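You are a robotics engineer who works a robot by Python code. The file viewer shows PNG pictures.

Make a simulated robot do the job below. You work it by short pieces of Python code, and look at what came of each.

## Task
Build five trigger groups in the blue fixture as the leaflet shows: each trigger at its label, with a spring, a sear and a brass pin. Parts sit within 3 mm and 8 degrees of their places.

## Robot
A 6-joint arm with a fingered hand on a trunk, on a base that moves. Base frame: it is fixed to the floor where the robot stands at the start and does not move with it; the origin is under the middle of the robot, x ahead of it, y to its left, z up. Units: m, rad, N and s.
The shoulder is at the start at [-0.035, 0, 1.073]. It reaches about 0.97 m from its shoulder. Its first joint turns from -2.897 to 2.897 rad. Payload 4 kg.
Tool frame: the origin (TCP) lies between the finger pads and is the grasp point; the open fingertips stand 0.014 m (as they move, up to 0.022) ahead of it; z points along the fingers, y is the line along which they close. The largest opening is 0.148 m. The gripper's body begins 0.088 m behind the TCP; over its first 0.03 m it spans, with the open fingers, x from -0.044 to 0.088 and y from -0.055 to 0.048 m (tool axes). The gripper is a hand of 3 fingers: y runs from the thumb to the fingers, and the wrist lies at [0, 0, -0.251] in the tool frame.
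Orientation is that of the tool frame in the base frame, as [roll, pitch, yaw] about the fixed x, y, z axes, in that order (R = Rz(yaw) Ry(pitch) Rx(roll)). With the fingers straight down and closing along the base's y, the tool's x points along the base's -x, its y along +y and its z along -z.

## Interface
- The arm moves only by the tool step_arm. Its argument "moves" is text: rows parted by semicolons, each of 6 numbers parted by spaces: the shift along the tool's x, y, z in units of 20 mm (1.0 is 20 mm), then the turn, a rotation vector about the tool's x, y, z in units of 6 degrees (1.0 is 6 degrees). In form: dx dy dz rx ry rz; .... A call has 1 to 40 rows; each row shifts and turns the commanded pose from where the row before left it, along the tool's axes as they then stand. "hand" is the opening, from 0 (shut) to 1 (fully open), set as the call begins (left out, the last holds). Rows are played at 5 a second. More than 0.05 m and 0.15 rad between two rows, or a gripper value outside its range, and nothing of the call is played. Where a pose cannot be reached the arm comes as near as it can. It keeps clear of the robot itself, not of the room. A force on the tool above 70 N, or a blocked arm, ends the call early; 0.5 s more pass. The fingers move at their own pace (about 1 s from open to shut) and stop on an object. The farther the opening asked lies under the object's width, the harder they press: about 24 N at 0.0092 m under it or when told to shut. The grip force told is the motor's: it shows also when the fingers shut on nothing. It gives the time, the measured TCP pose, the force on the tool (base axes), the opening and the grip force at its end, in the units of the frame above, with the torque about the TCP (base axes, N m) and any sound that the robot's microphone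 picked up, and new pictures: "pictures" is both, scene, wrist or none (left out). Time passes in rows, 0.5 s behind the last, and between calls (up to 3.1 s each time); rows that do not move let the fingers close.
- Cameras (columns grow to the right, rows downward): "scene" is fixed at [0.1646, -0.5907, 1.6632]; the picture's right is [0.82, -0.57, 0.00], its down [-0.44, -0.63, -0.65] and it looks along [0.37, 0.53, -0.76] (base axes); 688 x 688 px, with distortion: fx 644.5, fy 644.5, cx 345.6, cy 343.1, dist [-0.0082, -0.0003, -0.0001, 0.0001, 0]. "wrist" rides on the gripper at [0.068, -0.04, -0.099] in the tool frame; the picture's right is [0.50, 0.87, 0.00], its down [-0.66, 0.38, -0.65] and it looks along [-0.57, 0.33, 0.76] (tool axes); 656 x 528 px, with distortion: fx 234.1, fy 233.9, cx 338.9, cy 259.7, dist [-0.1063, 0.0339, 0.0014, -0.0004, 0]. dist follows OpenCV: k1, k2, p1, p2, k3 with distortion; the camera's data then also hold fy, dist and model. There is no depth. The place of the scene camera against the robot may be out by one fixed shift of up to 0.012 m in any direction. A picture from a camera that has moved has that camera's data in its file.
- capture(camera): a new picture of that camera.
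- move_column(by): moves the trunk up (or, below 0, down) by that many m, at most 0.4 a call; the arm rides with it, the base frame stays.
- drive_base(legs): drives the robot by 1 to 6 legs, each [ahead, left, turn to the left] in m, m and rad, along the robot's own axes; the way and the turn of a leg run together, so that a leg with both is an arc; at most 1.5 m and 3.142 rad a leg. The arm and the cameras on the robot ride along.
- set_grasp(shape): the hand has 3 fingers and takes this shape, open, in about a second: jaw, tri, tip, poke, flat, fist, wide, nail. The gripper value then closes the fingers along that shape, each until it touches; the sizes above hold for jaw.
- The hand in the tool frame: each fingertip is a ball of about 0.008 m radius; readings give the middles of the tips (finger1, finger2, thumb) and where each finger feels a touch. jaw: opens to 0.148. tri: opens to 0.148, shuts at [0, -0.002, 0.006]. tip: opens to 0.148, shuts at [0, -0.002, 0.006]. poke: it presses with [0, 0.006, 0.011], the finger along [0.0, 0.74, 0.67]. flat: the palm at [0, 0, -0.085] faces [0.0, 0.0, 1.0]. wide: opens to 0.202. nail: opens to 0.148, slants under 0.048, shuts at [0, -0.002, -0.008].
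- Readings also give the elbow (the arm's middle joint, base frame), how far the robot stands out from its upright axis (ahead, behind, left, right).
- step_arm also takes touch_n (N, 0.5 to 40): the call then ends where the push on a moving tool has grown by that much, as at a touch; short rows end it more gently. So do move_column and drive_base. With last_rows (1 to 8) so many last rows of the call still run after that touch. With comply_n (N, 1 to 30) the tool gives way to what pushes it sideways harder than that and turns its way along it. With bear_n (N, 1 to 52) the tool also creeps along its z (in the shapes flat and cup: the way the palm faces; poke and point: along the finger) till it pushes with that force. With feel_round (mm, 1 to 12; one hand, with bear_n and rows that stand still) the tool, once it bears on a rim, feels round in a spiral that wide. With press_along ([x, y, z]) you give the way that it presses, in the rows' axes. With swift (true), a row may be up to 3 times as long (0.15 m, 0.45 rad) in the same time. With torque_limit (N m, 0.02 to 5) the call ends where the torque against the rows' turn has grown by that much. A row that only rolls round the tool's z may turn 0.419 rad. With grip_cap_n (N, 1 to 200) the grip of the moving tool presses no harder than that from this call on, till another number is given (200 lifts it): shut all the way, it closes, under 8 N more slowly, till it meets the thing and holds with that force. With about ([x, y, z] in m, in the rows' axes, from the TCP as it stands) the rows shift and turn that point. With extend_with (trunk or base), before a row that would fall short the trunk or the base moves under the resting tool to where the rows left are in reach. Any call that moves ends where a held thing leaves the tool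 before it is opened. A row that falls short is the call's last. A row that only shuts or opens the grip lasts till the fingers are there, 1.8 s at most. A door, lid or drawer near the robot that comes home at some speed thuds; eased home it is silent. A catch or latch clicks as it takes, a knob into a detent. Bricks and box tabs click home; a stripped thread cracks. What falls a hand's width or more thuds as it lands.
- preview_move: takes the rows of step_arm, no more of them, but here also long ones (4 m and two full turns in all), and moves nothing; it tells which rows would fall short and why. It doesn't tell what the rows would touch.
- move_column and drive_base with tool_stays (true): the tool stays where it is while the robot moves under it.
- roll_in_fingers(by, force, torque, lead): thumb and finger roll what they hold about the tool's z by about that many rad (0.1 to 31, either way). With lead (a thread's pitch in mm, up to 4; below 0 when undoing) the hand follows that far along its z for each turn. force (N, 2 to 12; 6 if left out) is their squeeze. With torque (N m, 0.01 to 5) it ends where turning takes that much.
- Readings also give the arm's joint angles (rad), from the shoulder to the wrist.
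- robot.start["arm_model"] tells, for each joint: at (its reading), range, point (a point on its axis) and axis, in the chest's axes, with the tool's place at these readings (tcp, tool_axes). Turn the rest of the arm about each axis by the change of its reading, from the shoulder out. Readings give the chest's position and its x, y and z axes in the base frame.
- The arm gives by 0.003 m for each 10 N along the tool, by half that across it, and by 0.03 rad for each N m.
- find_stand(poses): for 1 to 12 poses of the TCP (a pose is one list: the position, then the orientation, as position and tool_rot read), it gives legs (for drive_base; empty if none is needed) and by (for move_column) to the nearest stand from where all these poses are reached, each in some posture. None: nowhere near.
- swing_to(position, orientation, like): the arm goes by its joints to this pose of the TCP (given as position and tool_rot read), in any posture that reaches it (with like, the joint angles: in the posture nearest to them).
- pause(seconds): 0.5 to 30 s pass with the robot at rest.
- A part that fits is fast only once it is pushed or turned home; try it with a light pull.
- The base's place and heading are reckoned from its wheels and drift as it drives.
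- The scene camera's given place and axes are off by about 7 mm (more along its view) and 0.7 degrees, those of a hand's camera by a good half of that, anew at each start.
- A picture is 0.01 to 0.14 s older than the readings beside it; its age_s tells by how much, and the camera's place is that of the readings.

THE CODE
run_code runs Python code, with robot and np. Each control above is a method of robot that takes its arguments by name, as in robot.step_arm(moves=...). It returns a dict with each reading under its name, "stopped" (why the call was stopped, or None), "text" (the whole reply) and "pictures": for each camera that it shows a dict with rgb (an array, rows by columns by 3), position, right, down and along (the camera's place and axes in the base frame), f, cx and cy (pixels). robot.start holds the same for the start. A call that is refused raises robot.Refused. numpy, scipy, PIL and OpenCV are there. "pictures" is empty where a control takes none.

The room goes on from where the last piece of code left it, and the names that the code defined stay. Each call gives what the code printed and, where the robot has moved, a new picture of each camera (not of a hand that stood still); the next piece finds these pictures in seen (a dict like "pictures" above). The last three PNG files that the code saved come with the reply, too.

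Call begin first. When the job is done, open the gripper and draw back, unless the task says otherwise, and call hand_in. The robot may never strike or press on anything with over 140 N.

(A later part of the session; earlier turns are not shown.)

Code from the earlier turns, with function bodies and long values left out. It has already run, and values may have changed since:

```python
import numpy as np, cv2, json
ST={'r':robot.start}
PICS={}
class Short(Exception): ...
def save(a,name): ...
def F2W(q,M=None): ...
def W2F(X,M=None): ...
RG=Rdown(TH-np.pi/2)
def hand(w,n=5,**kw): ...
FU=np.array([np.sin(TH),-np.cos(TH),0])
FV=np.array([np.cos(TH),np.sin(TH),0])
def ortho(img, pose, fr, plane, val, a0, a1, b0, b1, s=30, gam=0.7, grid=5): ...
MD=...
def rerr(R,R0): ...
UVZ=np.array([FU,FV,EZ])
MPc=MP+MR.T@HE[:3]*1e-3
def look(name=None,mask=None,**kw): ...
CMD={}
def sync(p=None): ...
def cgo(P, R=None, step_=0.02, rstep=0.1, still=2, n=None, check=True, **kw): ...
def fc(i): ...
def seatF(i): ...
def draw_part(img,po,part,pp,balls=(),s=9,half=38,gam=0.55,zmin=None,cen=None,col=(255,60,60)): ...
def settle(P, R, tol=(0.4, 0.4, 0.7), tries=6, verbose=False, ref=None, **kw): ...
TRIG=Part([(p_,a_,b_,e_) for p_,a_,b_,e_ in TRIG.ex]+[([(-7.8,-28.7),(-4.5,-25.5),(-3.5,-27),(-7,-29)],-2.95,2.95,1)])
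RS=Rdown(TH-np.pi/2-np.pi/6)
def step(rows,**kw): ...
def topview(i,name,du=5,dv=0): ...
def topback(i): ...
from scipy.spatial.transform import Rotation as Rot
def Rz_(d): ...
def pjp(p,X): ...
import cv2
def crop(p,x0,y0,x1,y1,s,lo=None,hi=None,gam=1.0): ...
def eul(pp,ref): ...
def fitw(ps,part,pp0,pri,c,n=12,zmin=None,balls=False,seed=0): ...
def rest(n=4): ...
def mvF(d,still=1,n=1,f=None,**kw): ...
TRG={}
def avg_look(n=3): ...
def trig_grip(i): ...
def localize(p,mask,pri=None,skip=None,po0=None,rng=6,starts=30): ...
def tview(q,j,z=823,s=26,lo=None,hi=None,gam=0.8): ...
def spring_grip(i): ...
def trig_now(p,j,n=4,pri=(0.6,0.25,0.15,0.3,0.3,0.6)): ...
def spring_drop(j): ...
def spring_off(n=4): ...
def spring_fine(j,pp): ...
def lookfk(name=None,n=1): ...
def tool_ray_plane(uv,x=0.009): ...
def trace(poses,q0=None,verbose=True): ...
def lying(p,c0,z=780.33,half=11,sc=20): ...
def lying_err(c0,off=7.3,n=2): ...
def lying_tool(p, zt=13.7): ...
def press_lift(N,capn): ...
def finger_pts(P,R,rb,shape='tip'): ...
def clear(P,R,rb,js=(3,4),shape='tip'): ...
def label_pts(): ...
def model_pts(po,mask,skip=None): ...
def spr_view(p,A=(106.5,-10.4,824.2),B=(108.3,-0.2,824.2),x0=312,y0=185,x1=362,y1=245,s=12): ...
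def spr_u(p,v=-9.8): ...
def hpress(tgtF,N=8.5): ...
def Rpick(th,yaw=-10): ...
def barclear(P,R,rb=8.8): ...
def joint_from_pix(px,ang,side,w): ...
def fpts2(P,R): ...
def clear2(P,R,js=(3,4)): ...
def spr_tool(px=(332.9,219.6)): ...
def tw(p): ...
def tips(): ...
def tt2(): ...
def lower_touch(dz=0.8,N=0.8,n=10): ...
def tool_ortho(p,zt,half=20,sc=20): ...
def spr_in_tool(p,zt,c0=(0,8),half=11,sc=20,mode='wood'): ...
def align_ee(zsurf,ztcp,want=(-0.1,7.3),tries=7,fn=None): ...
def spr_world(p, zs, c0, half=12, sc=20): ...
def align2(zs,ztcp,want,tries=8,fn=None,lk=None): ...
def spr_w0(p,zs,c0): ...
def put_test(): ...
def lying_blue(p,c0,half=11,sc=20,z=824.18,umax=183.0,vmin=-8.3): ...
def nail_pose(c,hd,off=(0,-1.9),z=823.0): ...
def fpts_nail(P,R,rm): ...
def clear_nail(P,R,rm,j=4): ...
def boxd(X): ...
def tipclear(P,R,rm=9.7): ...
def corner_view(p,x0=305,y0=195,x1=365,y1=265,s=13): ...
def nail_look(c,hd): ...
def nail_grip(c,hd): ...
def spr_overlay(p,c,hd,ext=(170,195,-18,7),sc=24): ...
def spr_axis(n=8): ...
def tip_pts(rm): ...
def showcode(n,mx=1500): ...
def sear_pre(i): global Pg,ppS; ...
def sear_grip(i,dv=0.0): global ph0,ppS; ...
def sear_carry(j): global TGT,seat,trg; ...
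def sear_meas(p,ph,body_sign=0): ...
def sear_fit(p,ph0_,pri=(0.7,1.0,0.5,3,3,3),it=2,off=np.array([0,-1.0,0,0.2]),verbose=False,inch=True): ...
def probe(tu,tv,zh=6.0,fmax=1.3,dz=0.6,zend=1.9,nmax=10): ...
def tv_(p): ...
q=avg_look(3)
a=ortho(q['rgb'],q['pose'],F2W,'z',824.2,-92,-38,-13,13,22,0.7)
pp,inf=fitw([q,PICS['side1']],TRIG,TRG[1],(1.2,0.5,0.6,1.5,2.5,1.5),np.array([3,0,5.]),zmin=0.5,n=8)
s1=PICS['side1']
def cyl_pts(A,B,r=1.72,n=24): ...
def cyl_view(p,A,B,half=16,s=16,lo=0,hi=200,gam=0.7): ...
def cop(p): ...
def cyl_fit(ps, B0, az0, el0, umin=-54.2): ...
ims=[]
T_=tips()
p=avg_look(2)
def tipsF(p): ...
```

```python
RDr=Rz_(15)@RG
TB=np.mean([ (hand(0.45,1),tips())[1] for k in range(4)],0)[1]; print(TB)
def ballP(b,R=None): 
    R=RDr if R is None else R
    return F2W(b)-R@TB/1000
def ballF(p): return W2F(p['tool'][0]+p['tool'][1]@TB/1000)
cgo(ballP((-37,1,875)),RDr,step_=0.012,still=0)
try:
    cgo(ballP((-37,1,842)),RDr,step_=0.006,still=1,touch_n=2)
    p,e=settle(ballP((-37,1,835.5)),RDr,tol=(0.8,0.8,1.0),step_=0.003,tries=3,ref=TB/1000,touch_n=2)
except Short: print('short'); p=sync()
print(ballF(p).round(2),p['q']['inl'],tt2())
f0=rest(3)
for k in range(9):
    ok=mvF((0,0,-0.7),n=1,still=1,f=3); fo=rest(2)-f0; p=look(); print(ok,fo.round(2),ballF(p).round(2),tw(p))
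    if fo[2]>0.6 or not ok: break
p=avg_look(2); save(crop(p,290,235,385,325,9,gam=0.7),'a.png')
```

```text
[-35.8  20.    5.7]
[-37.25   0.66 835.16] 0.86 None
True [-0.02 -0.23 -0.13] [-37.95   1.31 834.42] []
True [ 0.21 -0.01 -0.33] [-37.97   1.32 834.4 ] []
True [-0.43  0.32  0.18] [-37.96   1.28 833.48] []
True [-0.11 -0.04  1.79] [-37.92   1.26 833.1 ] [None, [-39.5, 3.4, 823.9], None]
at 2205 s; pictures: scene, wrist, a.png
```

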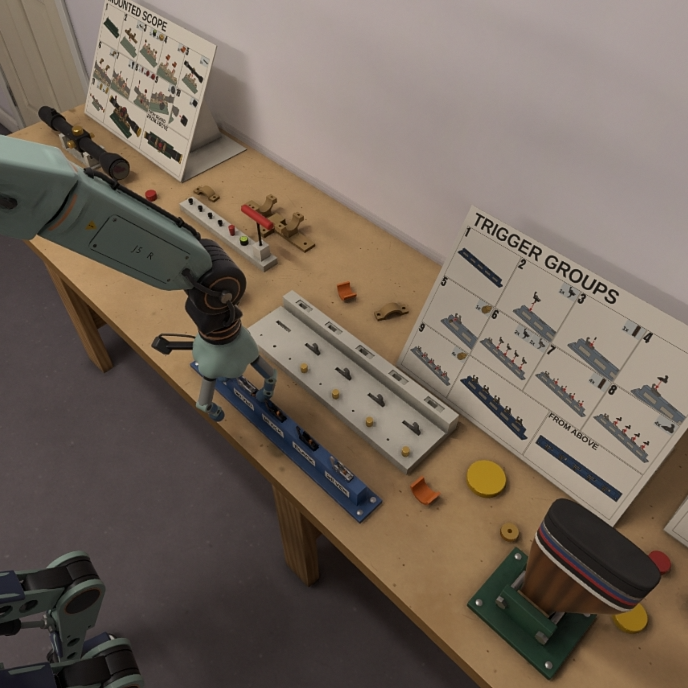

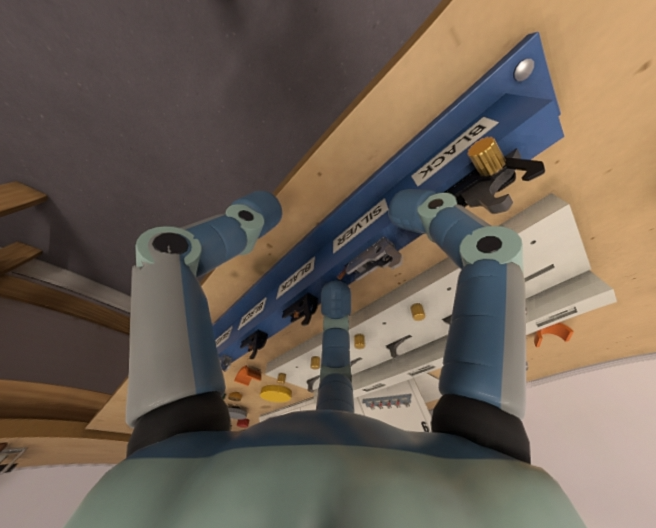

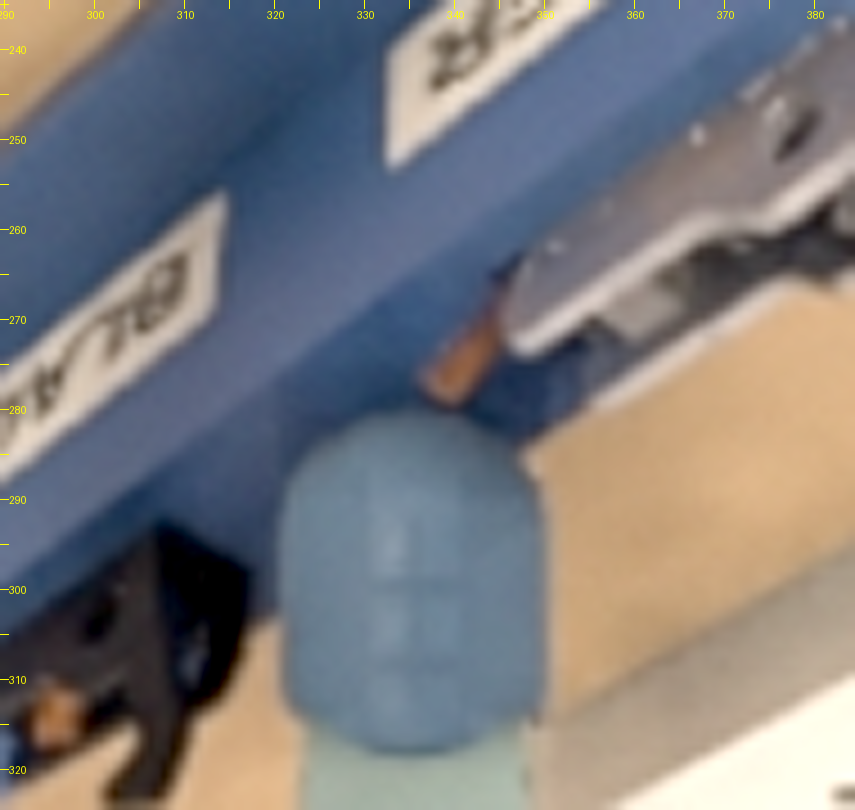

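```python
def sv(p,c=(-47,-3.5,825),half=22,s=10):
    uv=pjp(p,F2W(np.array([c])))[0].round().astype(int); return crop(p,uv[0]-half,uv[1]-half,uv[0]+half,uv[1]+half,s,lo=0,hi=170,gam=0.7)
mvF((0,0,10),n=3,still=0)
p,e=settle(ballP((-48,-3.7,843.5)),RDr,tol=(0.6,0.6,1.0),step_=0.004,tries=4,ref=TB/1000,touch_n=2); print(ballF(p).round(2))
f0=rest(3); ims=[sv(p)]
for k in range(12):
    b=ballF(p); g=np.clip(np.array([-48,-3.7])-b[:2],-1,1)*0.5
    ok=mvF((*g,-0.8),n=1,still=1,f=3); fo=rest(2)-f0; p=look(); print(ok,fo.round(2),ballF(p).round(2),tw(p))
    if k in (4,6): ims.append(sv(p))
    if fo[2]>0.7 or not ok: break
p=avg_look(2); ims=[ims[0],ims[-1],sv(p)]; save(np.hstack(ims),'a.png')
```

```text
[-48.36  -3.83 843.5 ]
True [-0.1   0.06  0.34] [-47.67  -3.05 842.58] []
True [0.05 0.12 0.25] [-47.61  -3.18 841.76] []
True [-0.25 -0.06  0.28] [-48.32  -3.87 840.82] []
True [-0.12  0.43  0.27] [-48.32  -3.87 840.82] []
True [0.16 0.22 0.66] [-47.55  -4.62 839.81] []
True [ 0.22 -0.01  0.17] [-47.59  -4.55 838.66] []
True [ 0.25 -0.33  0.11] [-48.33  -3.8  837.57] []
True [0.35 0.06 0.52] [-48.33  -3.81 837.56] []
True [ 0.22 -0.03  0.68] [-47.52  -3.29 836.58] [None, [-47.0, -2.9, 827.3], None]
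True [ 0.29 -0.3   2.33] [-48.31  -3.82 835.76] [None, [-48.6, -4.1, 828.4], None]
at 2223 s; pictures: scene, wrist, a.png
```

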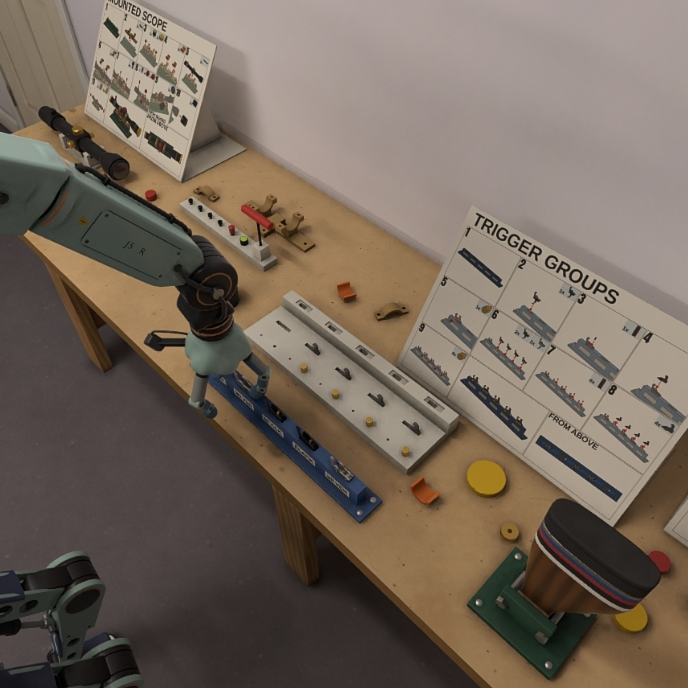

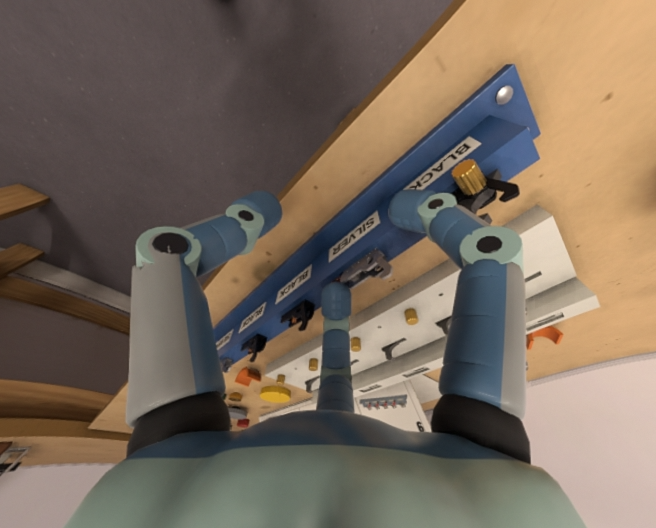

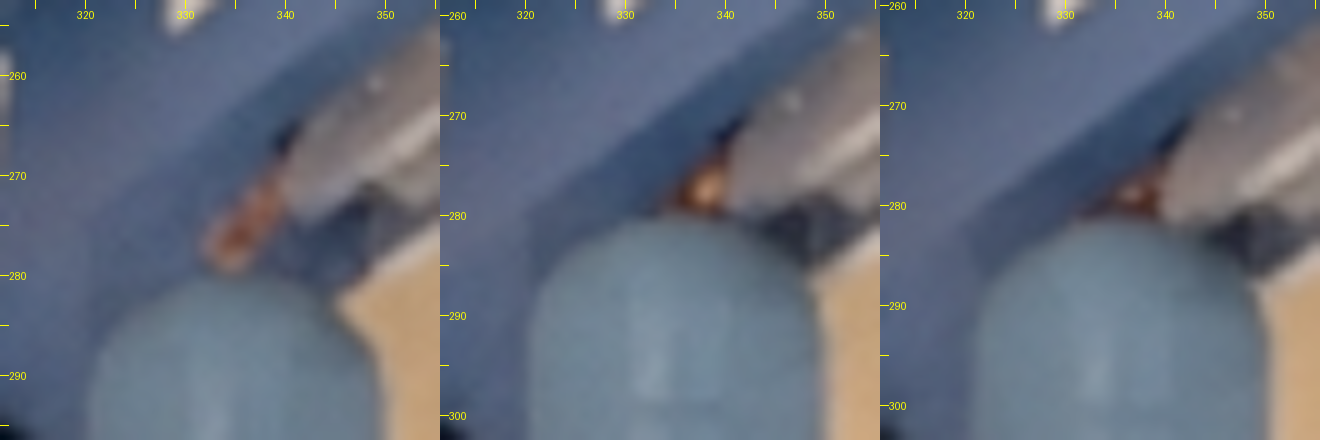

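```python
ims=[]
for k in range(2):
    b=ballF(p); dv=np.clip(-3.7-b[1],-0.5,0.5)*0.5
    ok=mvF((2.6,dv,0),n=3,still=1,bear_n=1.6); p=avg_look(2); print(ok,ST['r']['force'],ballF(p).round(2),tw(p)); ims.append(sv(p))
save(np.hstack(ims),'a.png')
```

```text
True [0.4, 0.7, 2.3] [-45.7   -3.71 836.43] [None, [-44.7, -3.2, 827.0], None]
True [-0.5, 0.8, 0.4] [-43.14  -3.96 835.64] []
at 2225 s; pictures: scene, wrist, a.png
```

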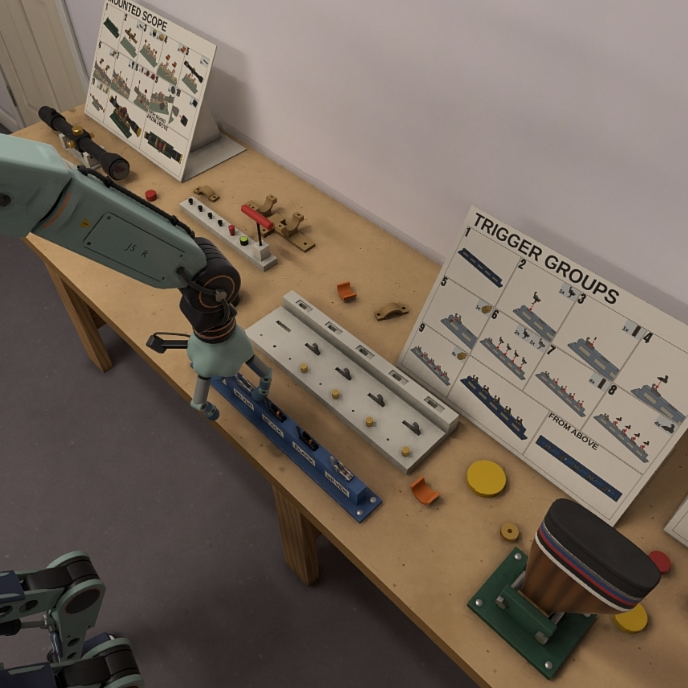

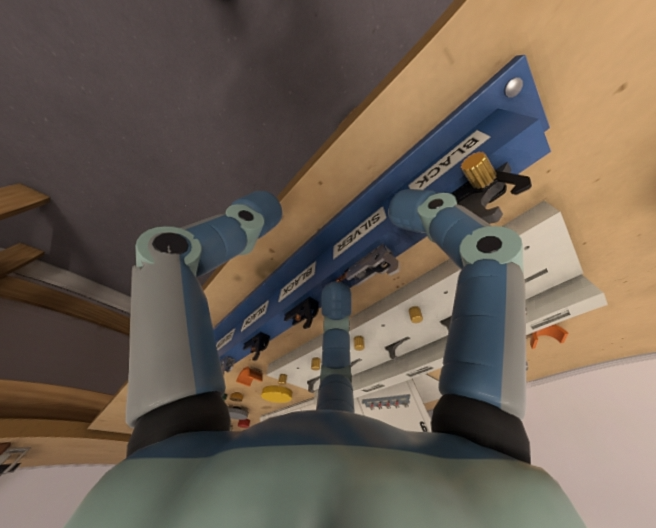

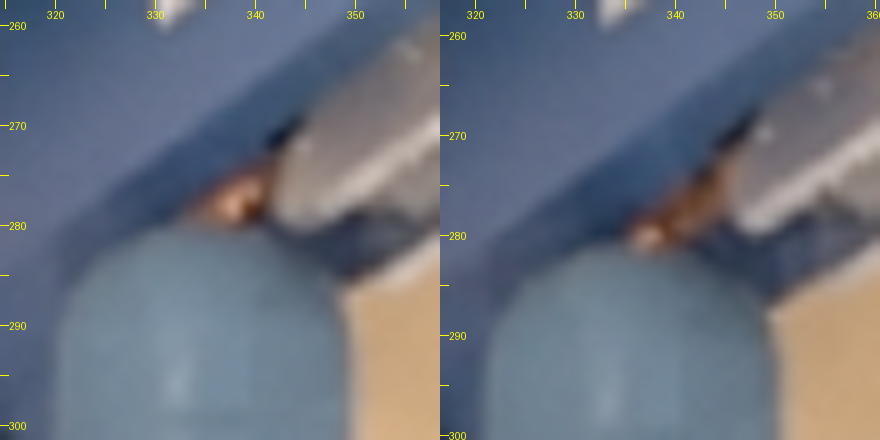

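```python
sync(p); CMD['R']=RDr.copy()
mvF((1.5,0,2),n=1,still=0); mvF((1,0,6),n=2,still=2); p=avg_look(3); print(ballF(p).round(2))
save(np.hstack([cyl_view(p,(-55.6,-3.3,824.2),(-45.2,-3.9,824.2),half=14,s=16,hi=170),cyl_view(p,(-55.3,-3.3,823.2),(-45.9,-3.8,828),half=14,s=16,hi=170)]),'a.png')
```

```text
[-40.4   -3.98 843.16]
at 2227 s; pictures: scene, wrist, a.png
```

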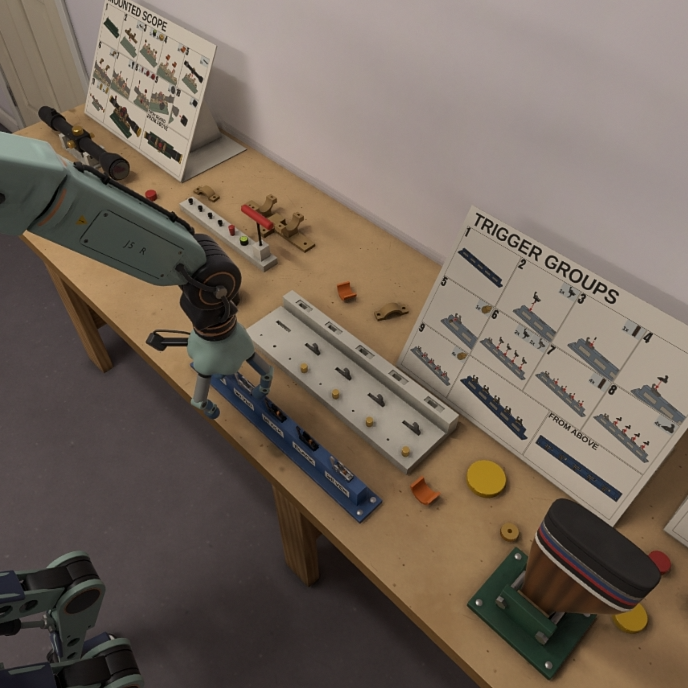

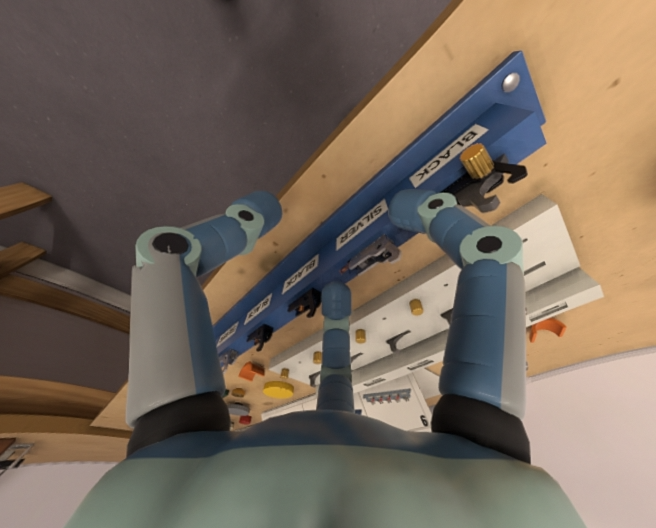

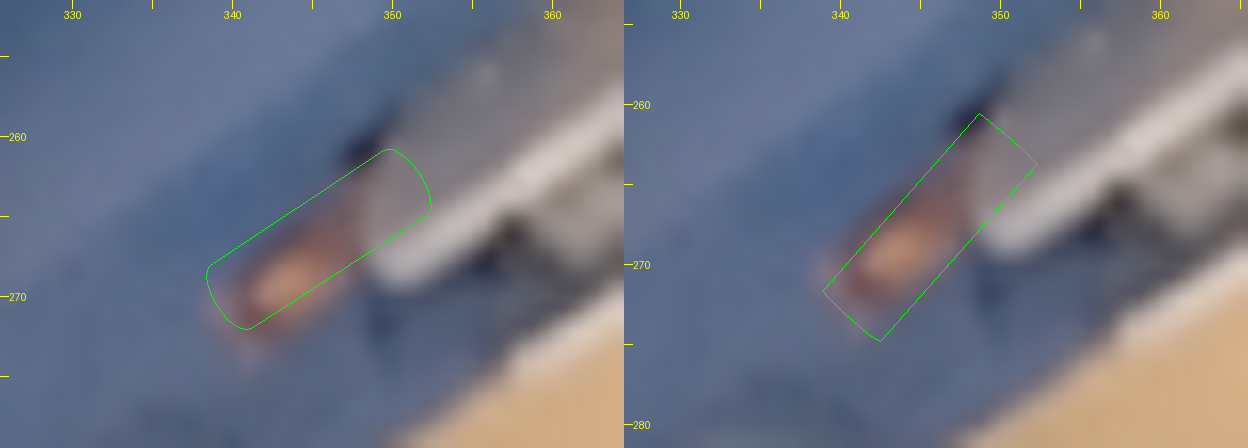

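```python
dh=np.cos(np.radians(60))*np.array(FU)+np.sin(np.radians(60))*np.array(FV)
RDp=Rot.from_rotvec(np.cross([0,0,-1.],dh)*np.radians(30)).as_matrix()@Rz_(30)@RG
Pt=ballP((-47.7,-3.8,833),RDp)
print('tips',np.array([W2F(Pt+RDp@t/1000) for t in tips()]).round(1),'cam',W2F(Pt+RDp@MPc).round(0),'wrist',W2F(Pt-RDp[:,2]*0.251).round(0))
way=[(ballP((-42,-3.8,880)),RDr),(ballP((-44,-3.8,885),RDp),RDp),(ballP((-44,-3.8,848),RDp),RDp),(Pt,RDp)]
qq,ok=trace([(CMD['P'],CMD['R'])]+way); print(ok)
if ok:
    for P_,R_ in way[:3]: cgo(P_,R_,step_=0.008,still=0)
    cgo(P_,R_,still=3,n=1); p=avg_look(3); print(ballF(p).round(2),p['q'],rerr(p['tool'][1],RDp),tt2())
    save(np.hstack([cyl_view(p,(-55.4,-3.3,823.4),(-45.6,-3.8,826.9),half=20,s=14,hi=170)]),'a.png')
```

```text
tips [[-104.6  -32.4  801.8]
 [ -48.1   -3.6  832.8]
 [ -43.7  -66.8  801.7]] cam [-129. -139.  863.] wrist [-130. -145. 1035.]
[-71. -32. 886.] [-0.01  0.4   0.    1.84 -0.    0.73 -0.43] min|q6| 0.69 True
[-64. -37. 869.] [-0.1   0.3   0.    2.26 -1.89  0.24  1.23] min|q6| 0.21 True
[-64. -37. 832.] [-0.1   0.4   0.    2.26 -2.21  0.29  1.57] min|q6| 0.26 True
[-67. -37. 817.] [-0.11  0.44  0.    2.26 -2.29  0.32  1.66] min|q6| 0.3 True
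True
[-44.28  -4.2  847.74] {'n': 363, 'inl': 0.76, 'd': [0.0, -0.0, -0.9, 1.0, 0.6, 0.7], 'sd': [0.27, 0.2, 0.21]} [ 0.5 -0.6 -3.4] None
at 2232 s; pictures: scene, wrist, a.png
```

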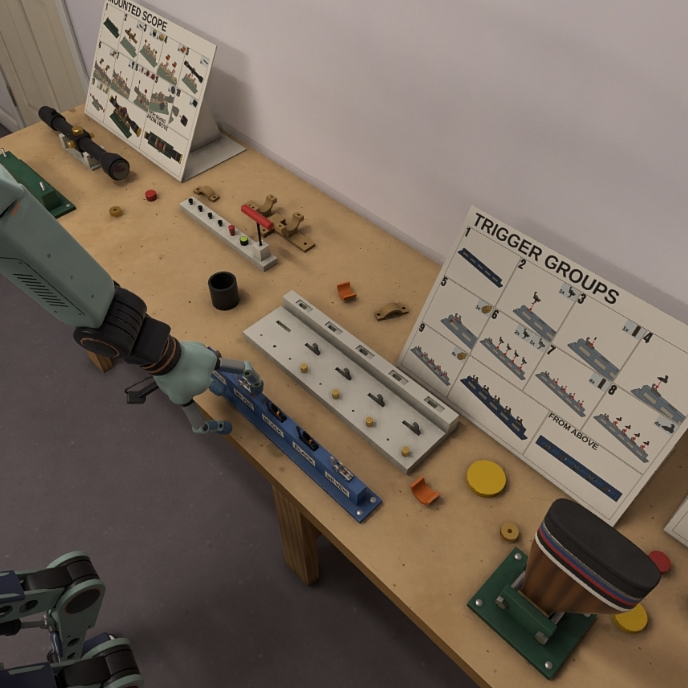

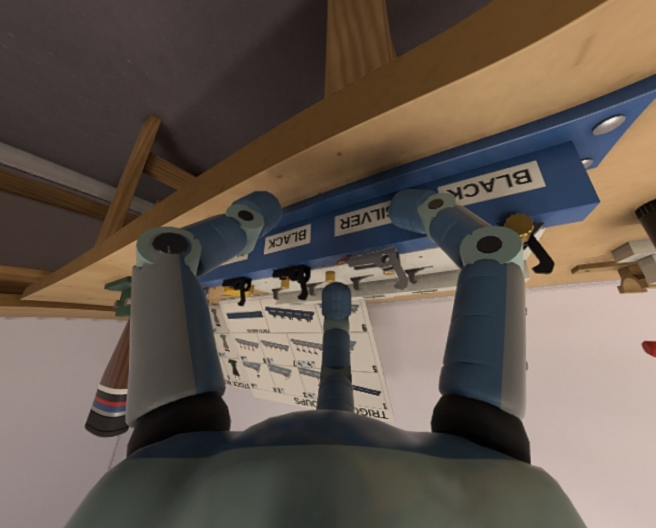

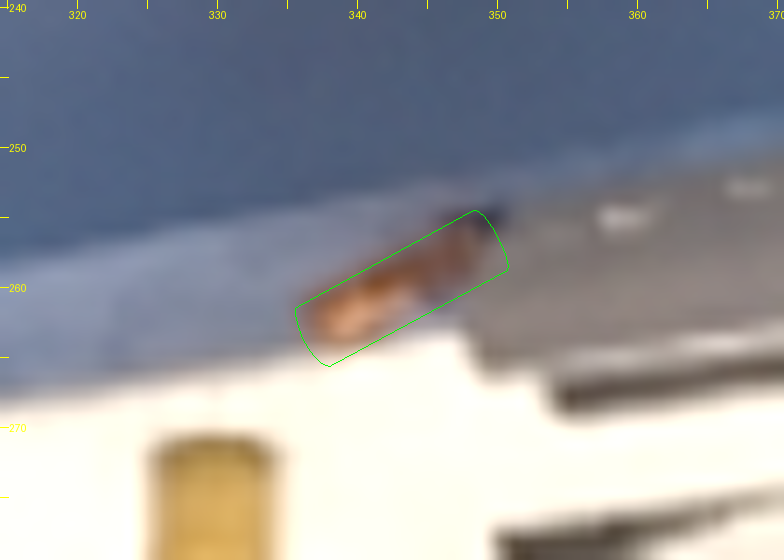

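```python
sync(p); CMD['R']=RDp.copy()
p,e=settle(ballP((-47.5,-3.7,839.5),RDp),RDp,tol=(0.5,0.5,1.0),step_=0.003,tries=5,ref=TB/1000,touch_n=2); print(ballF(p).round(2))
f0=rest(3); ims=[sv(p)]
for k in range(12):
    b=ballF(p); g=np.clip(np.array([-47.5,-3.7])-b[:2],-1,1)*0.5
    ok=mvF((*g,-0.7),n=1,still=1,f=3); fo=rest(2)-f0; p=look(); print(ok,fo.round(2),ballF(p).round(2),tw(p))
    if fo[2]>1.0 or not ok: break
p=avg_look(2); ims.append(sv(p)); save(np.hstack(ims)[::-1,::-1].copy(),'a.png')
```

```text
[-47.68  -3.32 839.42]
True [-0.26 -0.05 -0.03] [-47.77  -2.79 838.21] []
True [-0.38 -0.03 -0.23] [-47.1   -3.44 838.16] []
True [ 0.06 -0.03 -0.18] [-47.34  -3.32 837.16] []
True [-0.12  0.4  -0.14] [-47.33  -3.33 837.14] []
True [-0.16 -0.15  0.  ] [-47.77  -4.47 836.24] []
True [-0.19  0.11 -0.29] [-47.64  -3.84 835.67] []
True [ 0.14 -0.1  -0.18] [-47.68  -3.75 834.61] []
True [-0.19  0.11  0.08] [-47.56  -3.87 833.67] []
True [ 0.01 -0.13  0.  ] [-47.56  -3.89 833.67] []
True [ 0.08 -0.05  1.37] [-47.76  -3.63 833.17] [None, [-47.3, -2.9, 826.6], None]
at 2250 s; pictures: scene, wrist, a.png
```

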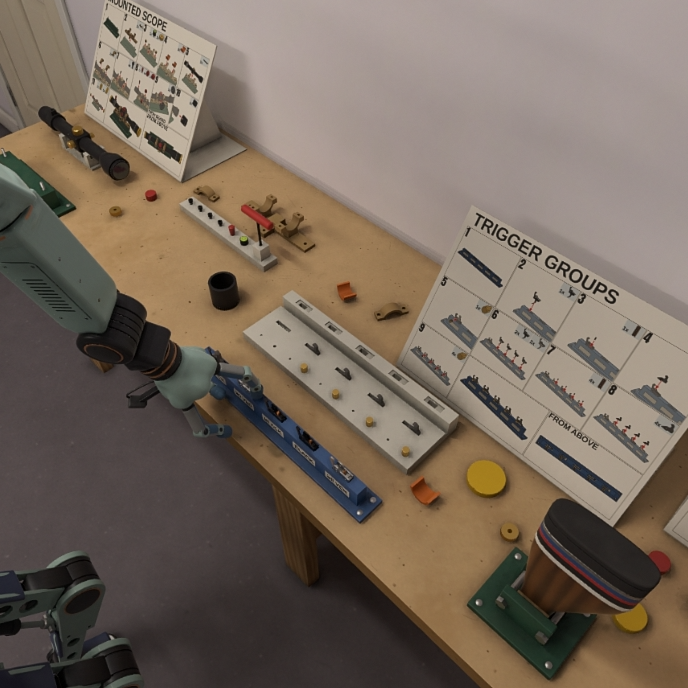

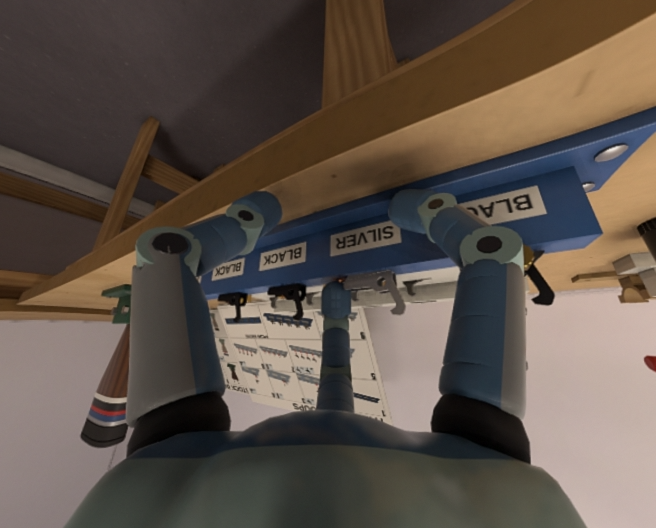

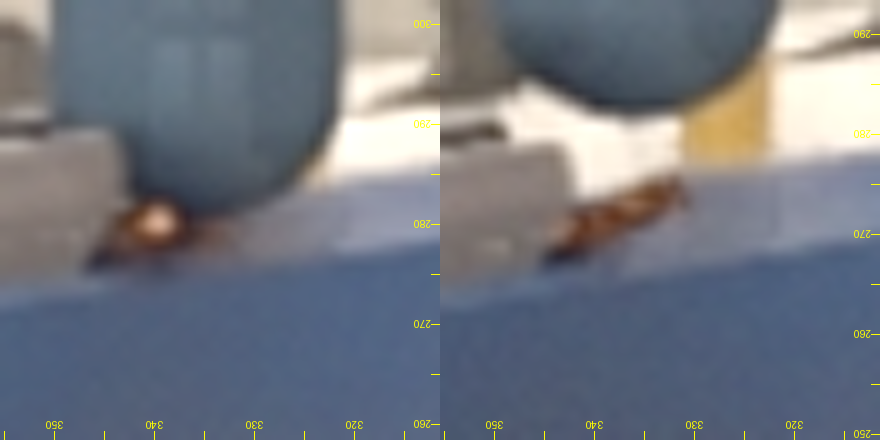

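```python
ims=[]
for k in range(3):
    b=ballF(p); dv=np.clip(-3.6-b[1],-0.6,0.6)*0.5; dz=np.clip((fo[2]-1.5)*0.15,-0.3,0.3)
    ok=mvF((1.5,dv,dz),n=2,still=1); fo=rest(2)-f0; p=avg_look(2); print(ok,fo.round(2),ballF(p).round(2),tw(p)); ims.append(sv(p)[::-1,::-1])
    if fo[2]<0.3: break
save(np.hstack(ims).copy(),'a.png')
```

```text
True [-0.85  0.19  1.62] [-46.06  -3.64 833.64] [None, [-47.1, -3.2, 826.0], None]
True [-0.33  0.07  1.91] [-44.53  -3.93 833.33] [None, [-44.9, -3.3, 827.2], None]
True [-0.44  0.11  2.22] [-42.64  -3.74 832.6 ] [None, [-44.1, -4.4, 826.7], None]
at 2255 s; pictures: scene, wrist, a.png
```

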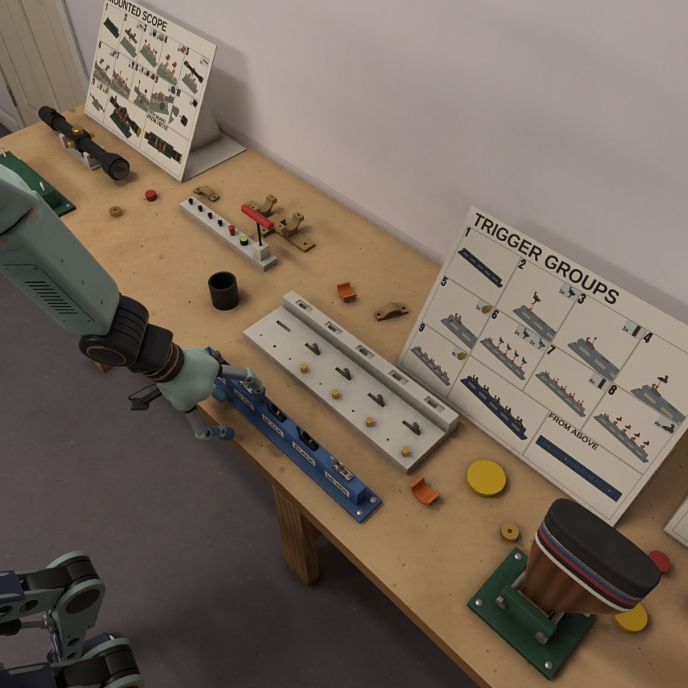

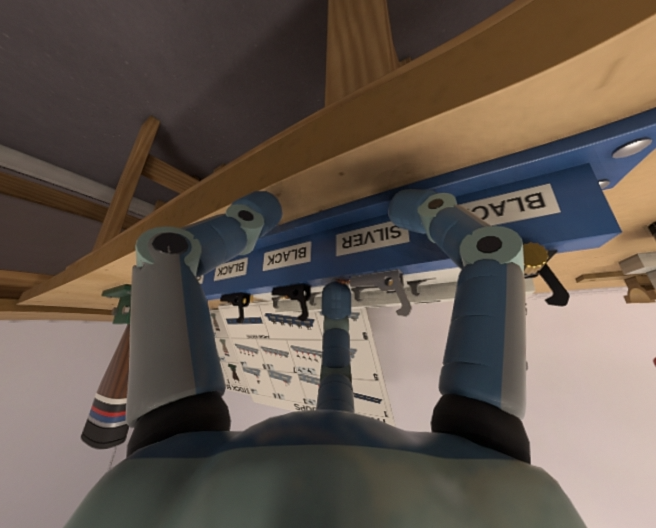

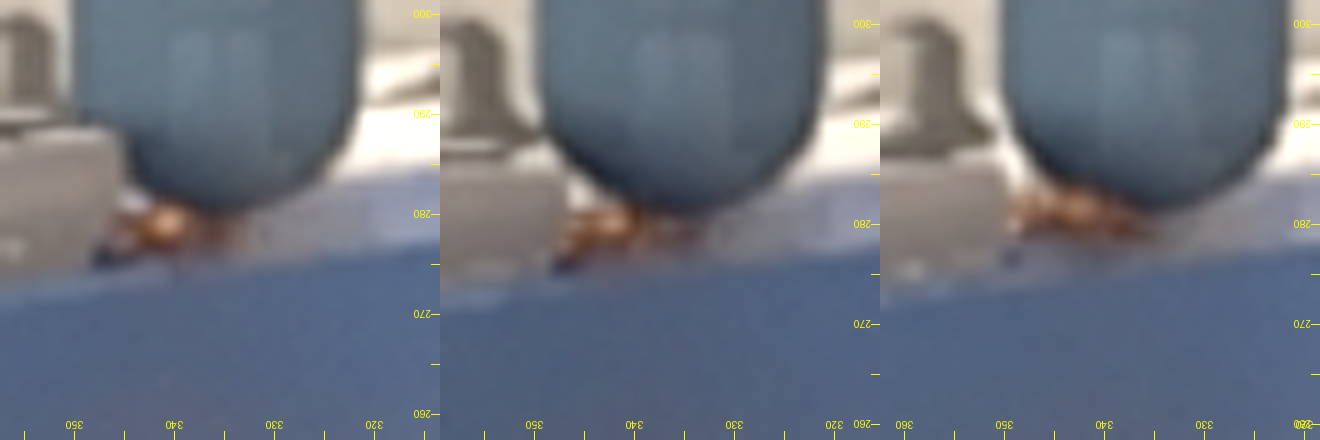

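```python
mvF((0,0,1.0),n=1,still=1); mvF((0,0,1.0),n=1,still=1); p=avg_look(2); a=sv(p)[::-1,::-1]
mvF((0,0,7),n=3,still=2); p=avg_look(3); pA=p; print(ballF(p).round(2))
save(np.hstack([a,sv(p)[::-1,::-1]]).copy(),'a.png')
save(cyl_view(p,(-53.5,-3.3,824.2),(-43.1,-3.8,824.2),half=16,s=16,hi=170),'b.png')
```

```text
[-42.36  -3.97 841.18]
at 2257 s; pictures: scene, wrist, a.png, b.png
```

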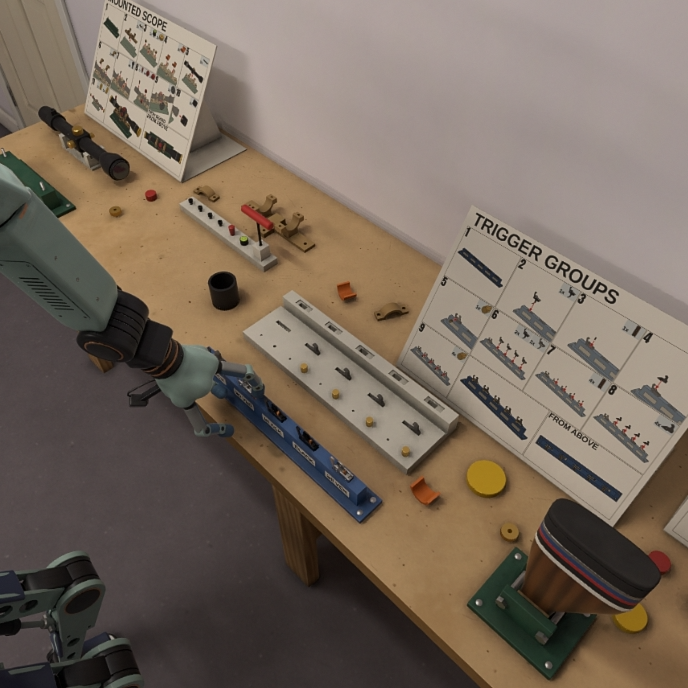

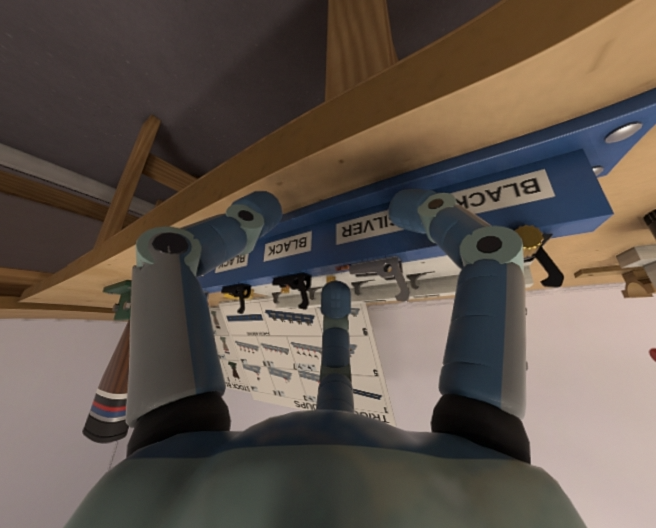

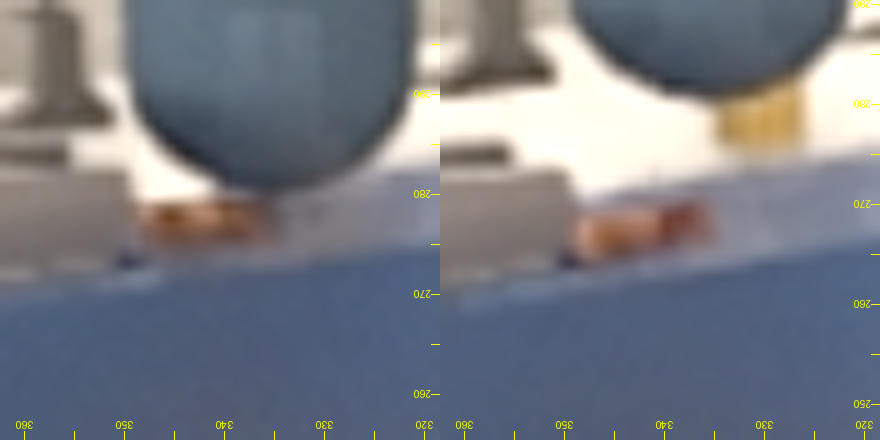

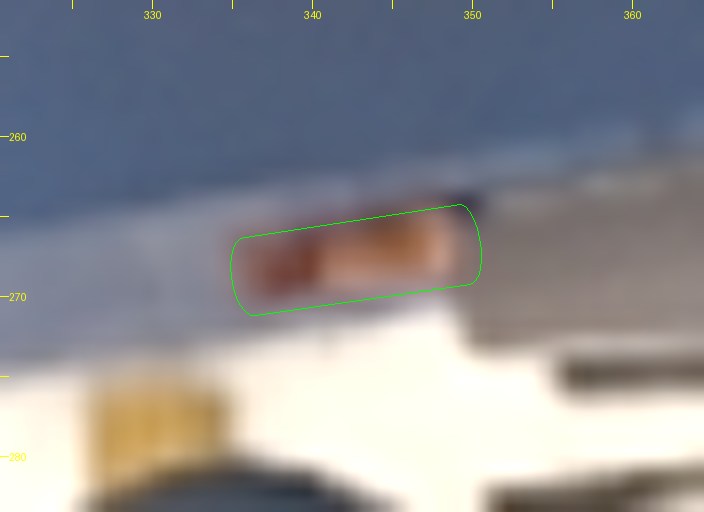

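```python
def lying2(ps,c0,hd0=0.0):
    from scipy.optimize import minimize
    data=[]
    for p_ in ps:
        c=pjp(p_,F2W(np.array([[*c0,824.2]])))[0].round().astype(int); x0,y0=c[0]-30,c[1]-25
        m=cv2.resize(cop(p_)[y0:y0+50,x0:x0+60].astype(np.float32),None,fx=4,fy=4,interpolation=cv2.INTER_CUBIC); data.append((p_,x0,y0,np.clip(m+0.02,-0.1,0.15)))
    def ends(x):
        d=np.array([np.cos(np.radians(x[2])),np.sin(np.radians(x[2])),0]); c=np.array([x[0],x[1],824.18]); return c-5.2*d,c+5.2*d
    def f(x):
        A,B=ends(x); t=0
        for p_,x0,y0,m in data:
            uv=(pjp(p_,F2W(cyl_pts(A,B)))-[x0,y0]+0.5)*4-0.5; M=np.zeros(m.shape,np.uint8); cv2.fillConvexPoly(M,cv2.convexHull((uv*16).astype(np.int32)),255,cv2.LINE_AA,4); t-=(M*m).sum()/M.sum()
        return t
    x0_=np.r_[c0,hd0]; r=minimize(f,x0_,method='Nelder-Mead',options=dict(initial_simplex=np.vstack([x0_,x0_+np.diag([1,1,8.])]),xatol=0.02,fatol=1e-5))
    return r.x,ends(r.x)
cgo(ballP((-30,22,880),RDp),RDp,step_=0.01,still=3); pB=avg_look(3); print(pB['q'],W2F(pB['pose'][1]).round(0))
x,(A,B)=lying2([pB],(-48.2,-3.5)); print(x.round(2))
save(np.hstack([cyl_view(k,A,B,half=14,s=16,hi=170) for k in (pA,pB)]),'a.png')
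```

```text
{'n': 615, 'inl': 0.75, 'd': [0.9, 0.0, -0.3, 0.3, -0.3, 0.1], 'sd': [0.11, 0.11, 0.13]} [-113. -113.  910.]
[-46.89  -4.76  -6.55]
at 2259 s; pictures: scene, wrist, a.png
```

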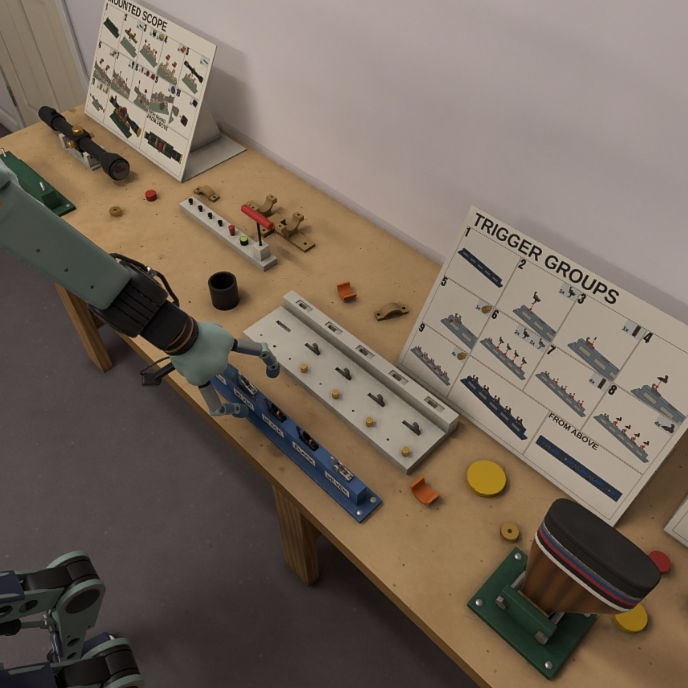

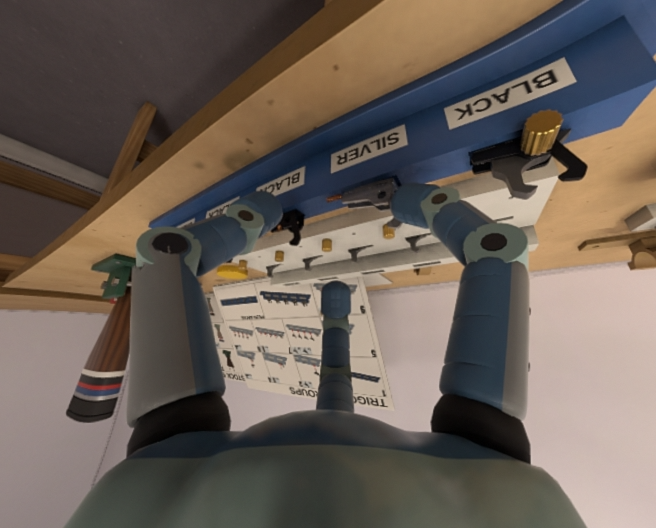

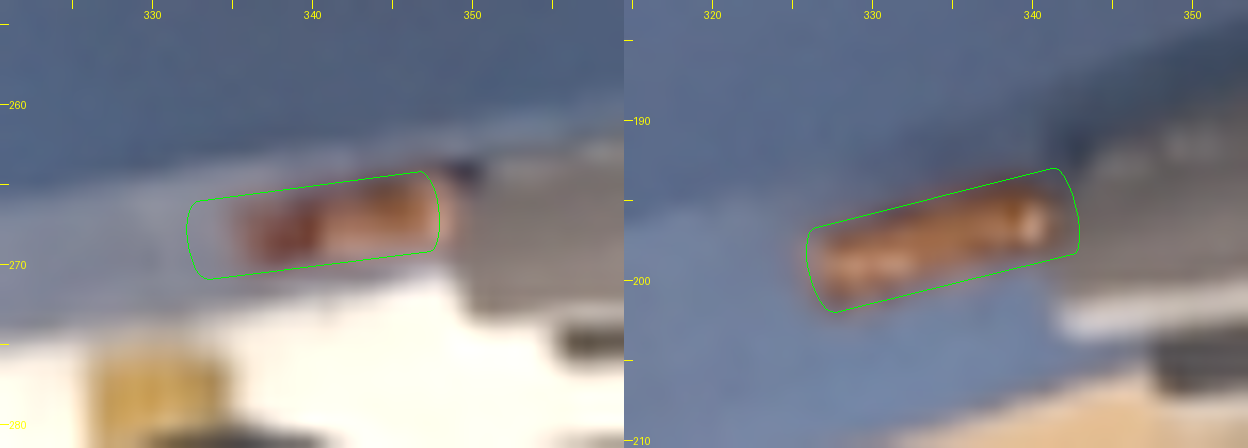

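```python
hand(0.45,3); pC=avg_look(3); x2,(A,B)=lying2([pC],x[:2],x[2]); print(x2.round(2),ST['r']['clock'])
save(np.hstack([cyl_view(k,A,B,half=14,s=16,hi=170) for k in (pB,pC)]),'a.png')
```

```text
[-46.73  -4.79  -6.25] 2260.1
at 2260 s; pictures: scene, wrist, a.png
```

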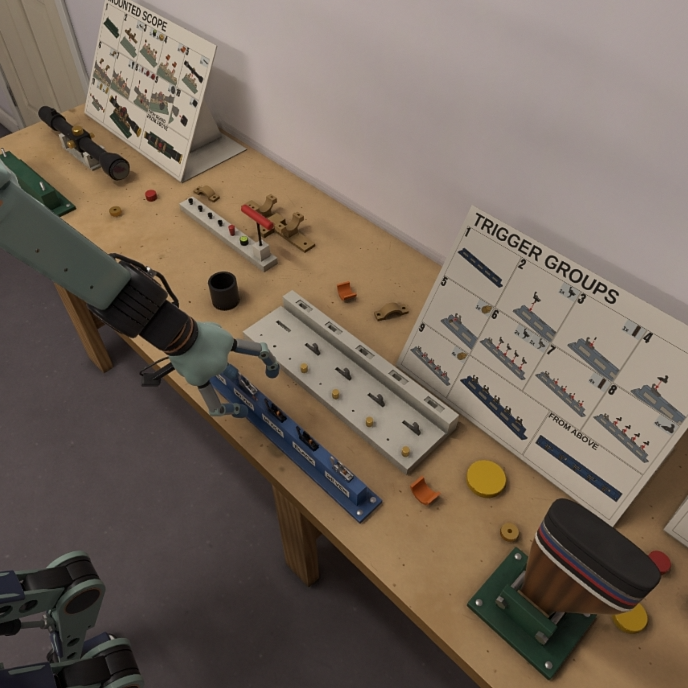

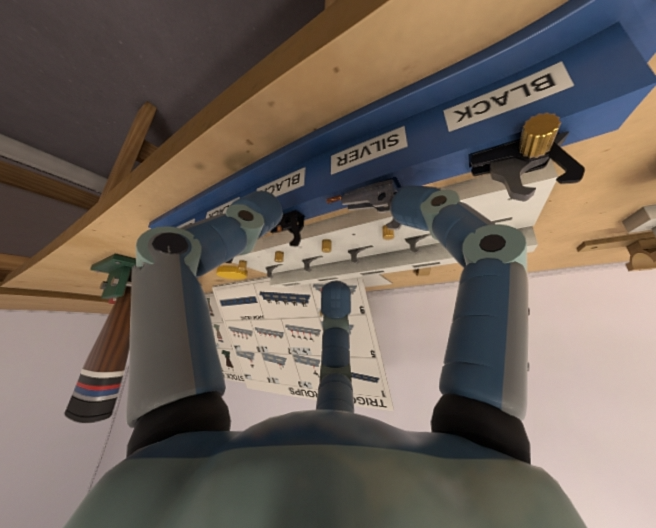

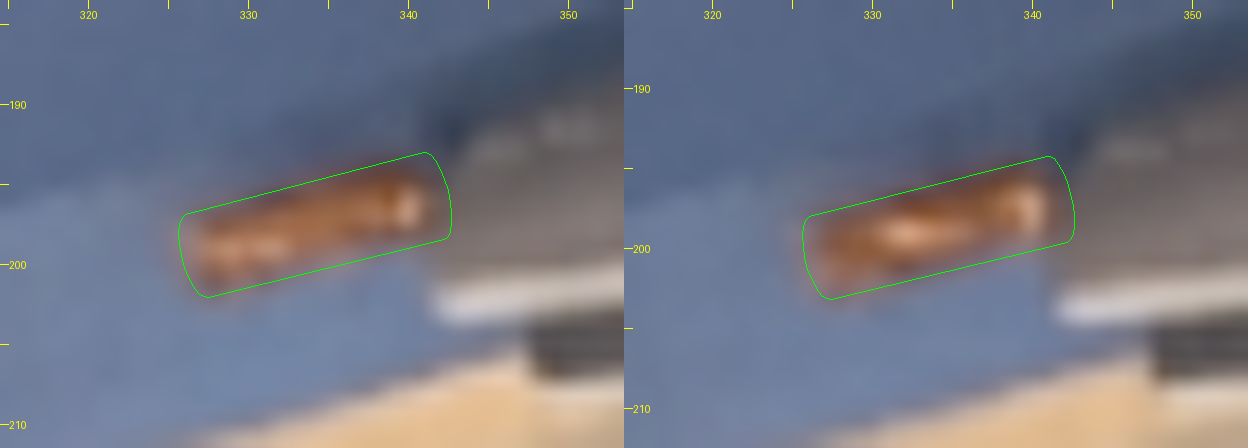

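```python
def toff(n=8):
    L=[];Fs=[]
    for k in range(n):
        r=step([[0]*6]*1); t_=(r.get('touch') or [None]*3)[1]
        if t_ is not None: L.append(UVZ@CMD['R']@(np.array(t_)*1000-TB))
    return (np.mean(L,0).round(2),len(L)) if L else (None,0)
cgo(ballP((-46,-4.2,850),RDp),RDp,step_=0.008,still=1); sync(); CMD['R']=RDp.copy()
p,e=settle(ballP((-47.3,-4.2,836.5),RDp),RDp,tol=(0.5,0.5,1.0),step_=0.003,tries=5,ref=TB/1000,touch_n=2); print(ballF(p).round(2))
f0=rest(3); ims=[sv(p)]
for k in range(12):
    b=ballF(p); g=np.clip(np.array([-47.3,-4.2])-b[:2],-1,1)*0.5
    ok=mvF((*g,-0.6),n=1,still=1,f=3); fo=rest(2)-f0; p=look(); print(ok,fo.round(2),ballF(p).round(2),tw(p))
    if fo[2]>0.7 or not ok: break
print(toff(10))
p=avg_look(2); ims.append(sv(p)); save(np.hstack(ims)[::-1,::-1].copy(),'a.png')
```

```text
[-47.2   -3.99 835.95]
True [-0.06 -0.38 -0.24] [-47.21  -3.96 835.99] []
True [ 0.32  0.1  -0.16] [-47.21  -3.97 836.  ] []
True [ 0.07 -0.04  0.  ] [-47.09  -4.31 835.16] []
True [ 0.17 -0.23  0.25] [-47.1   -4.26 835.14] []
True [ 0.03 -0.11  0.02] [-47.23  -4.03 834.17] [None, [-50.8, -4.3, 828.5], None]
True [ 0.35 -0.06  0.86] [-46.87  -4.72 833.59] [None, [-47.3, -5.0, 827.6], None]
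(array([-1.05, -0.03, -6.51]), 10)
at 2279 s; pictures: scene, wrist, a.png
```

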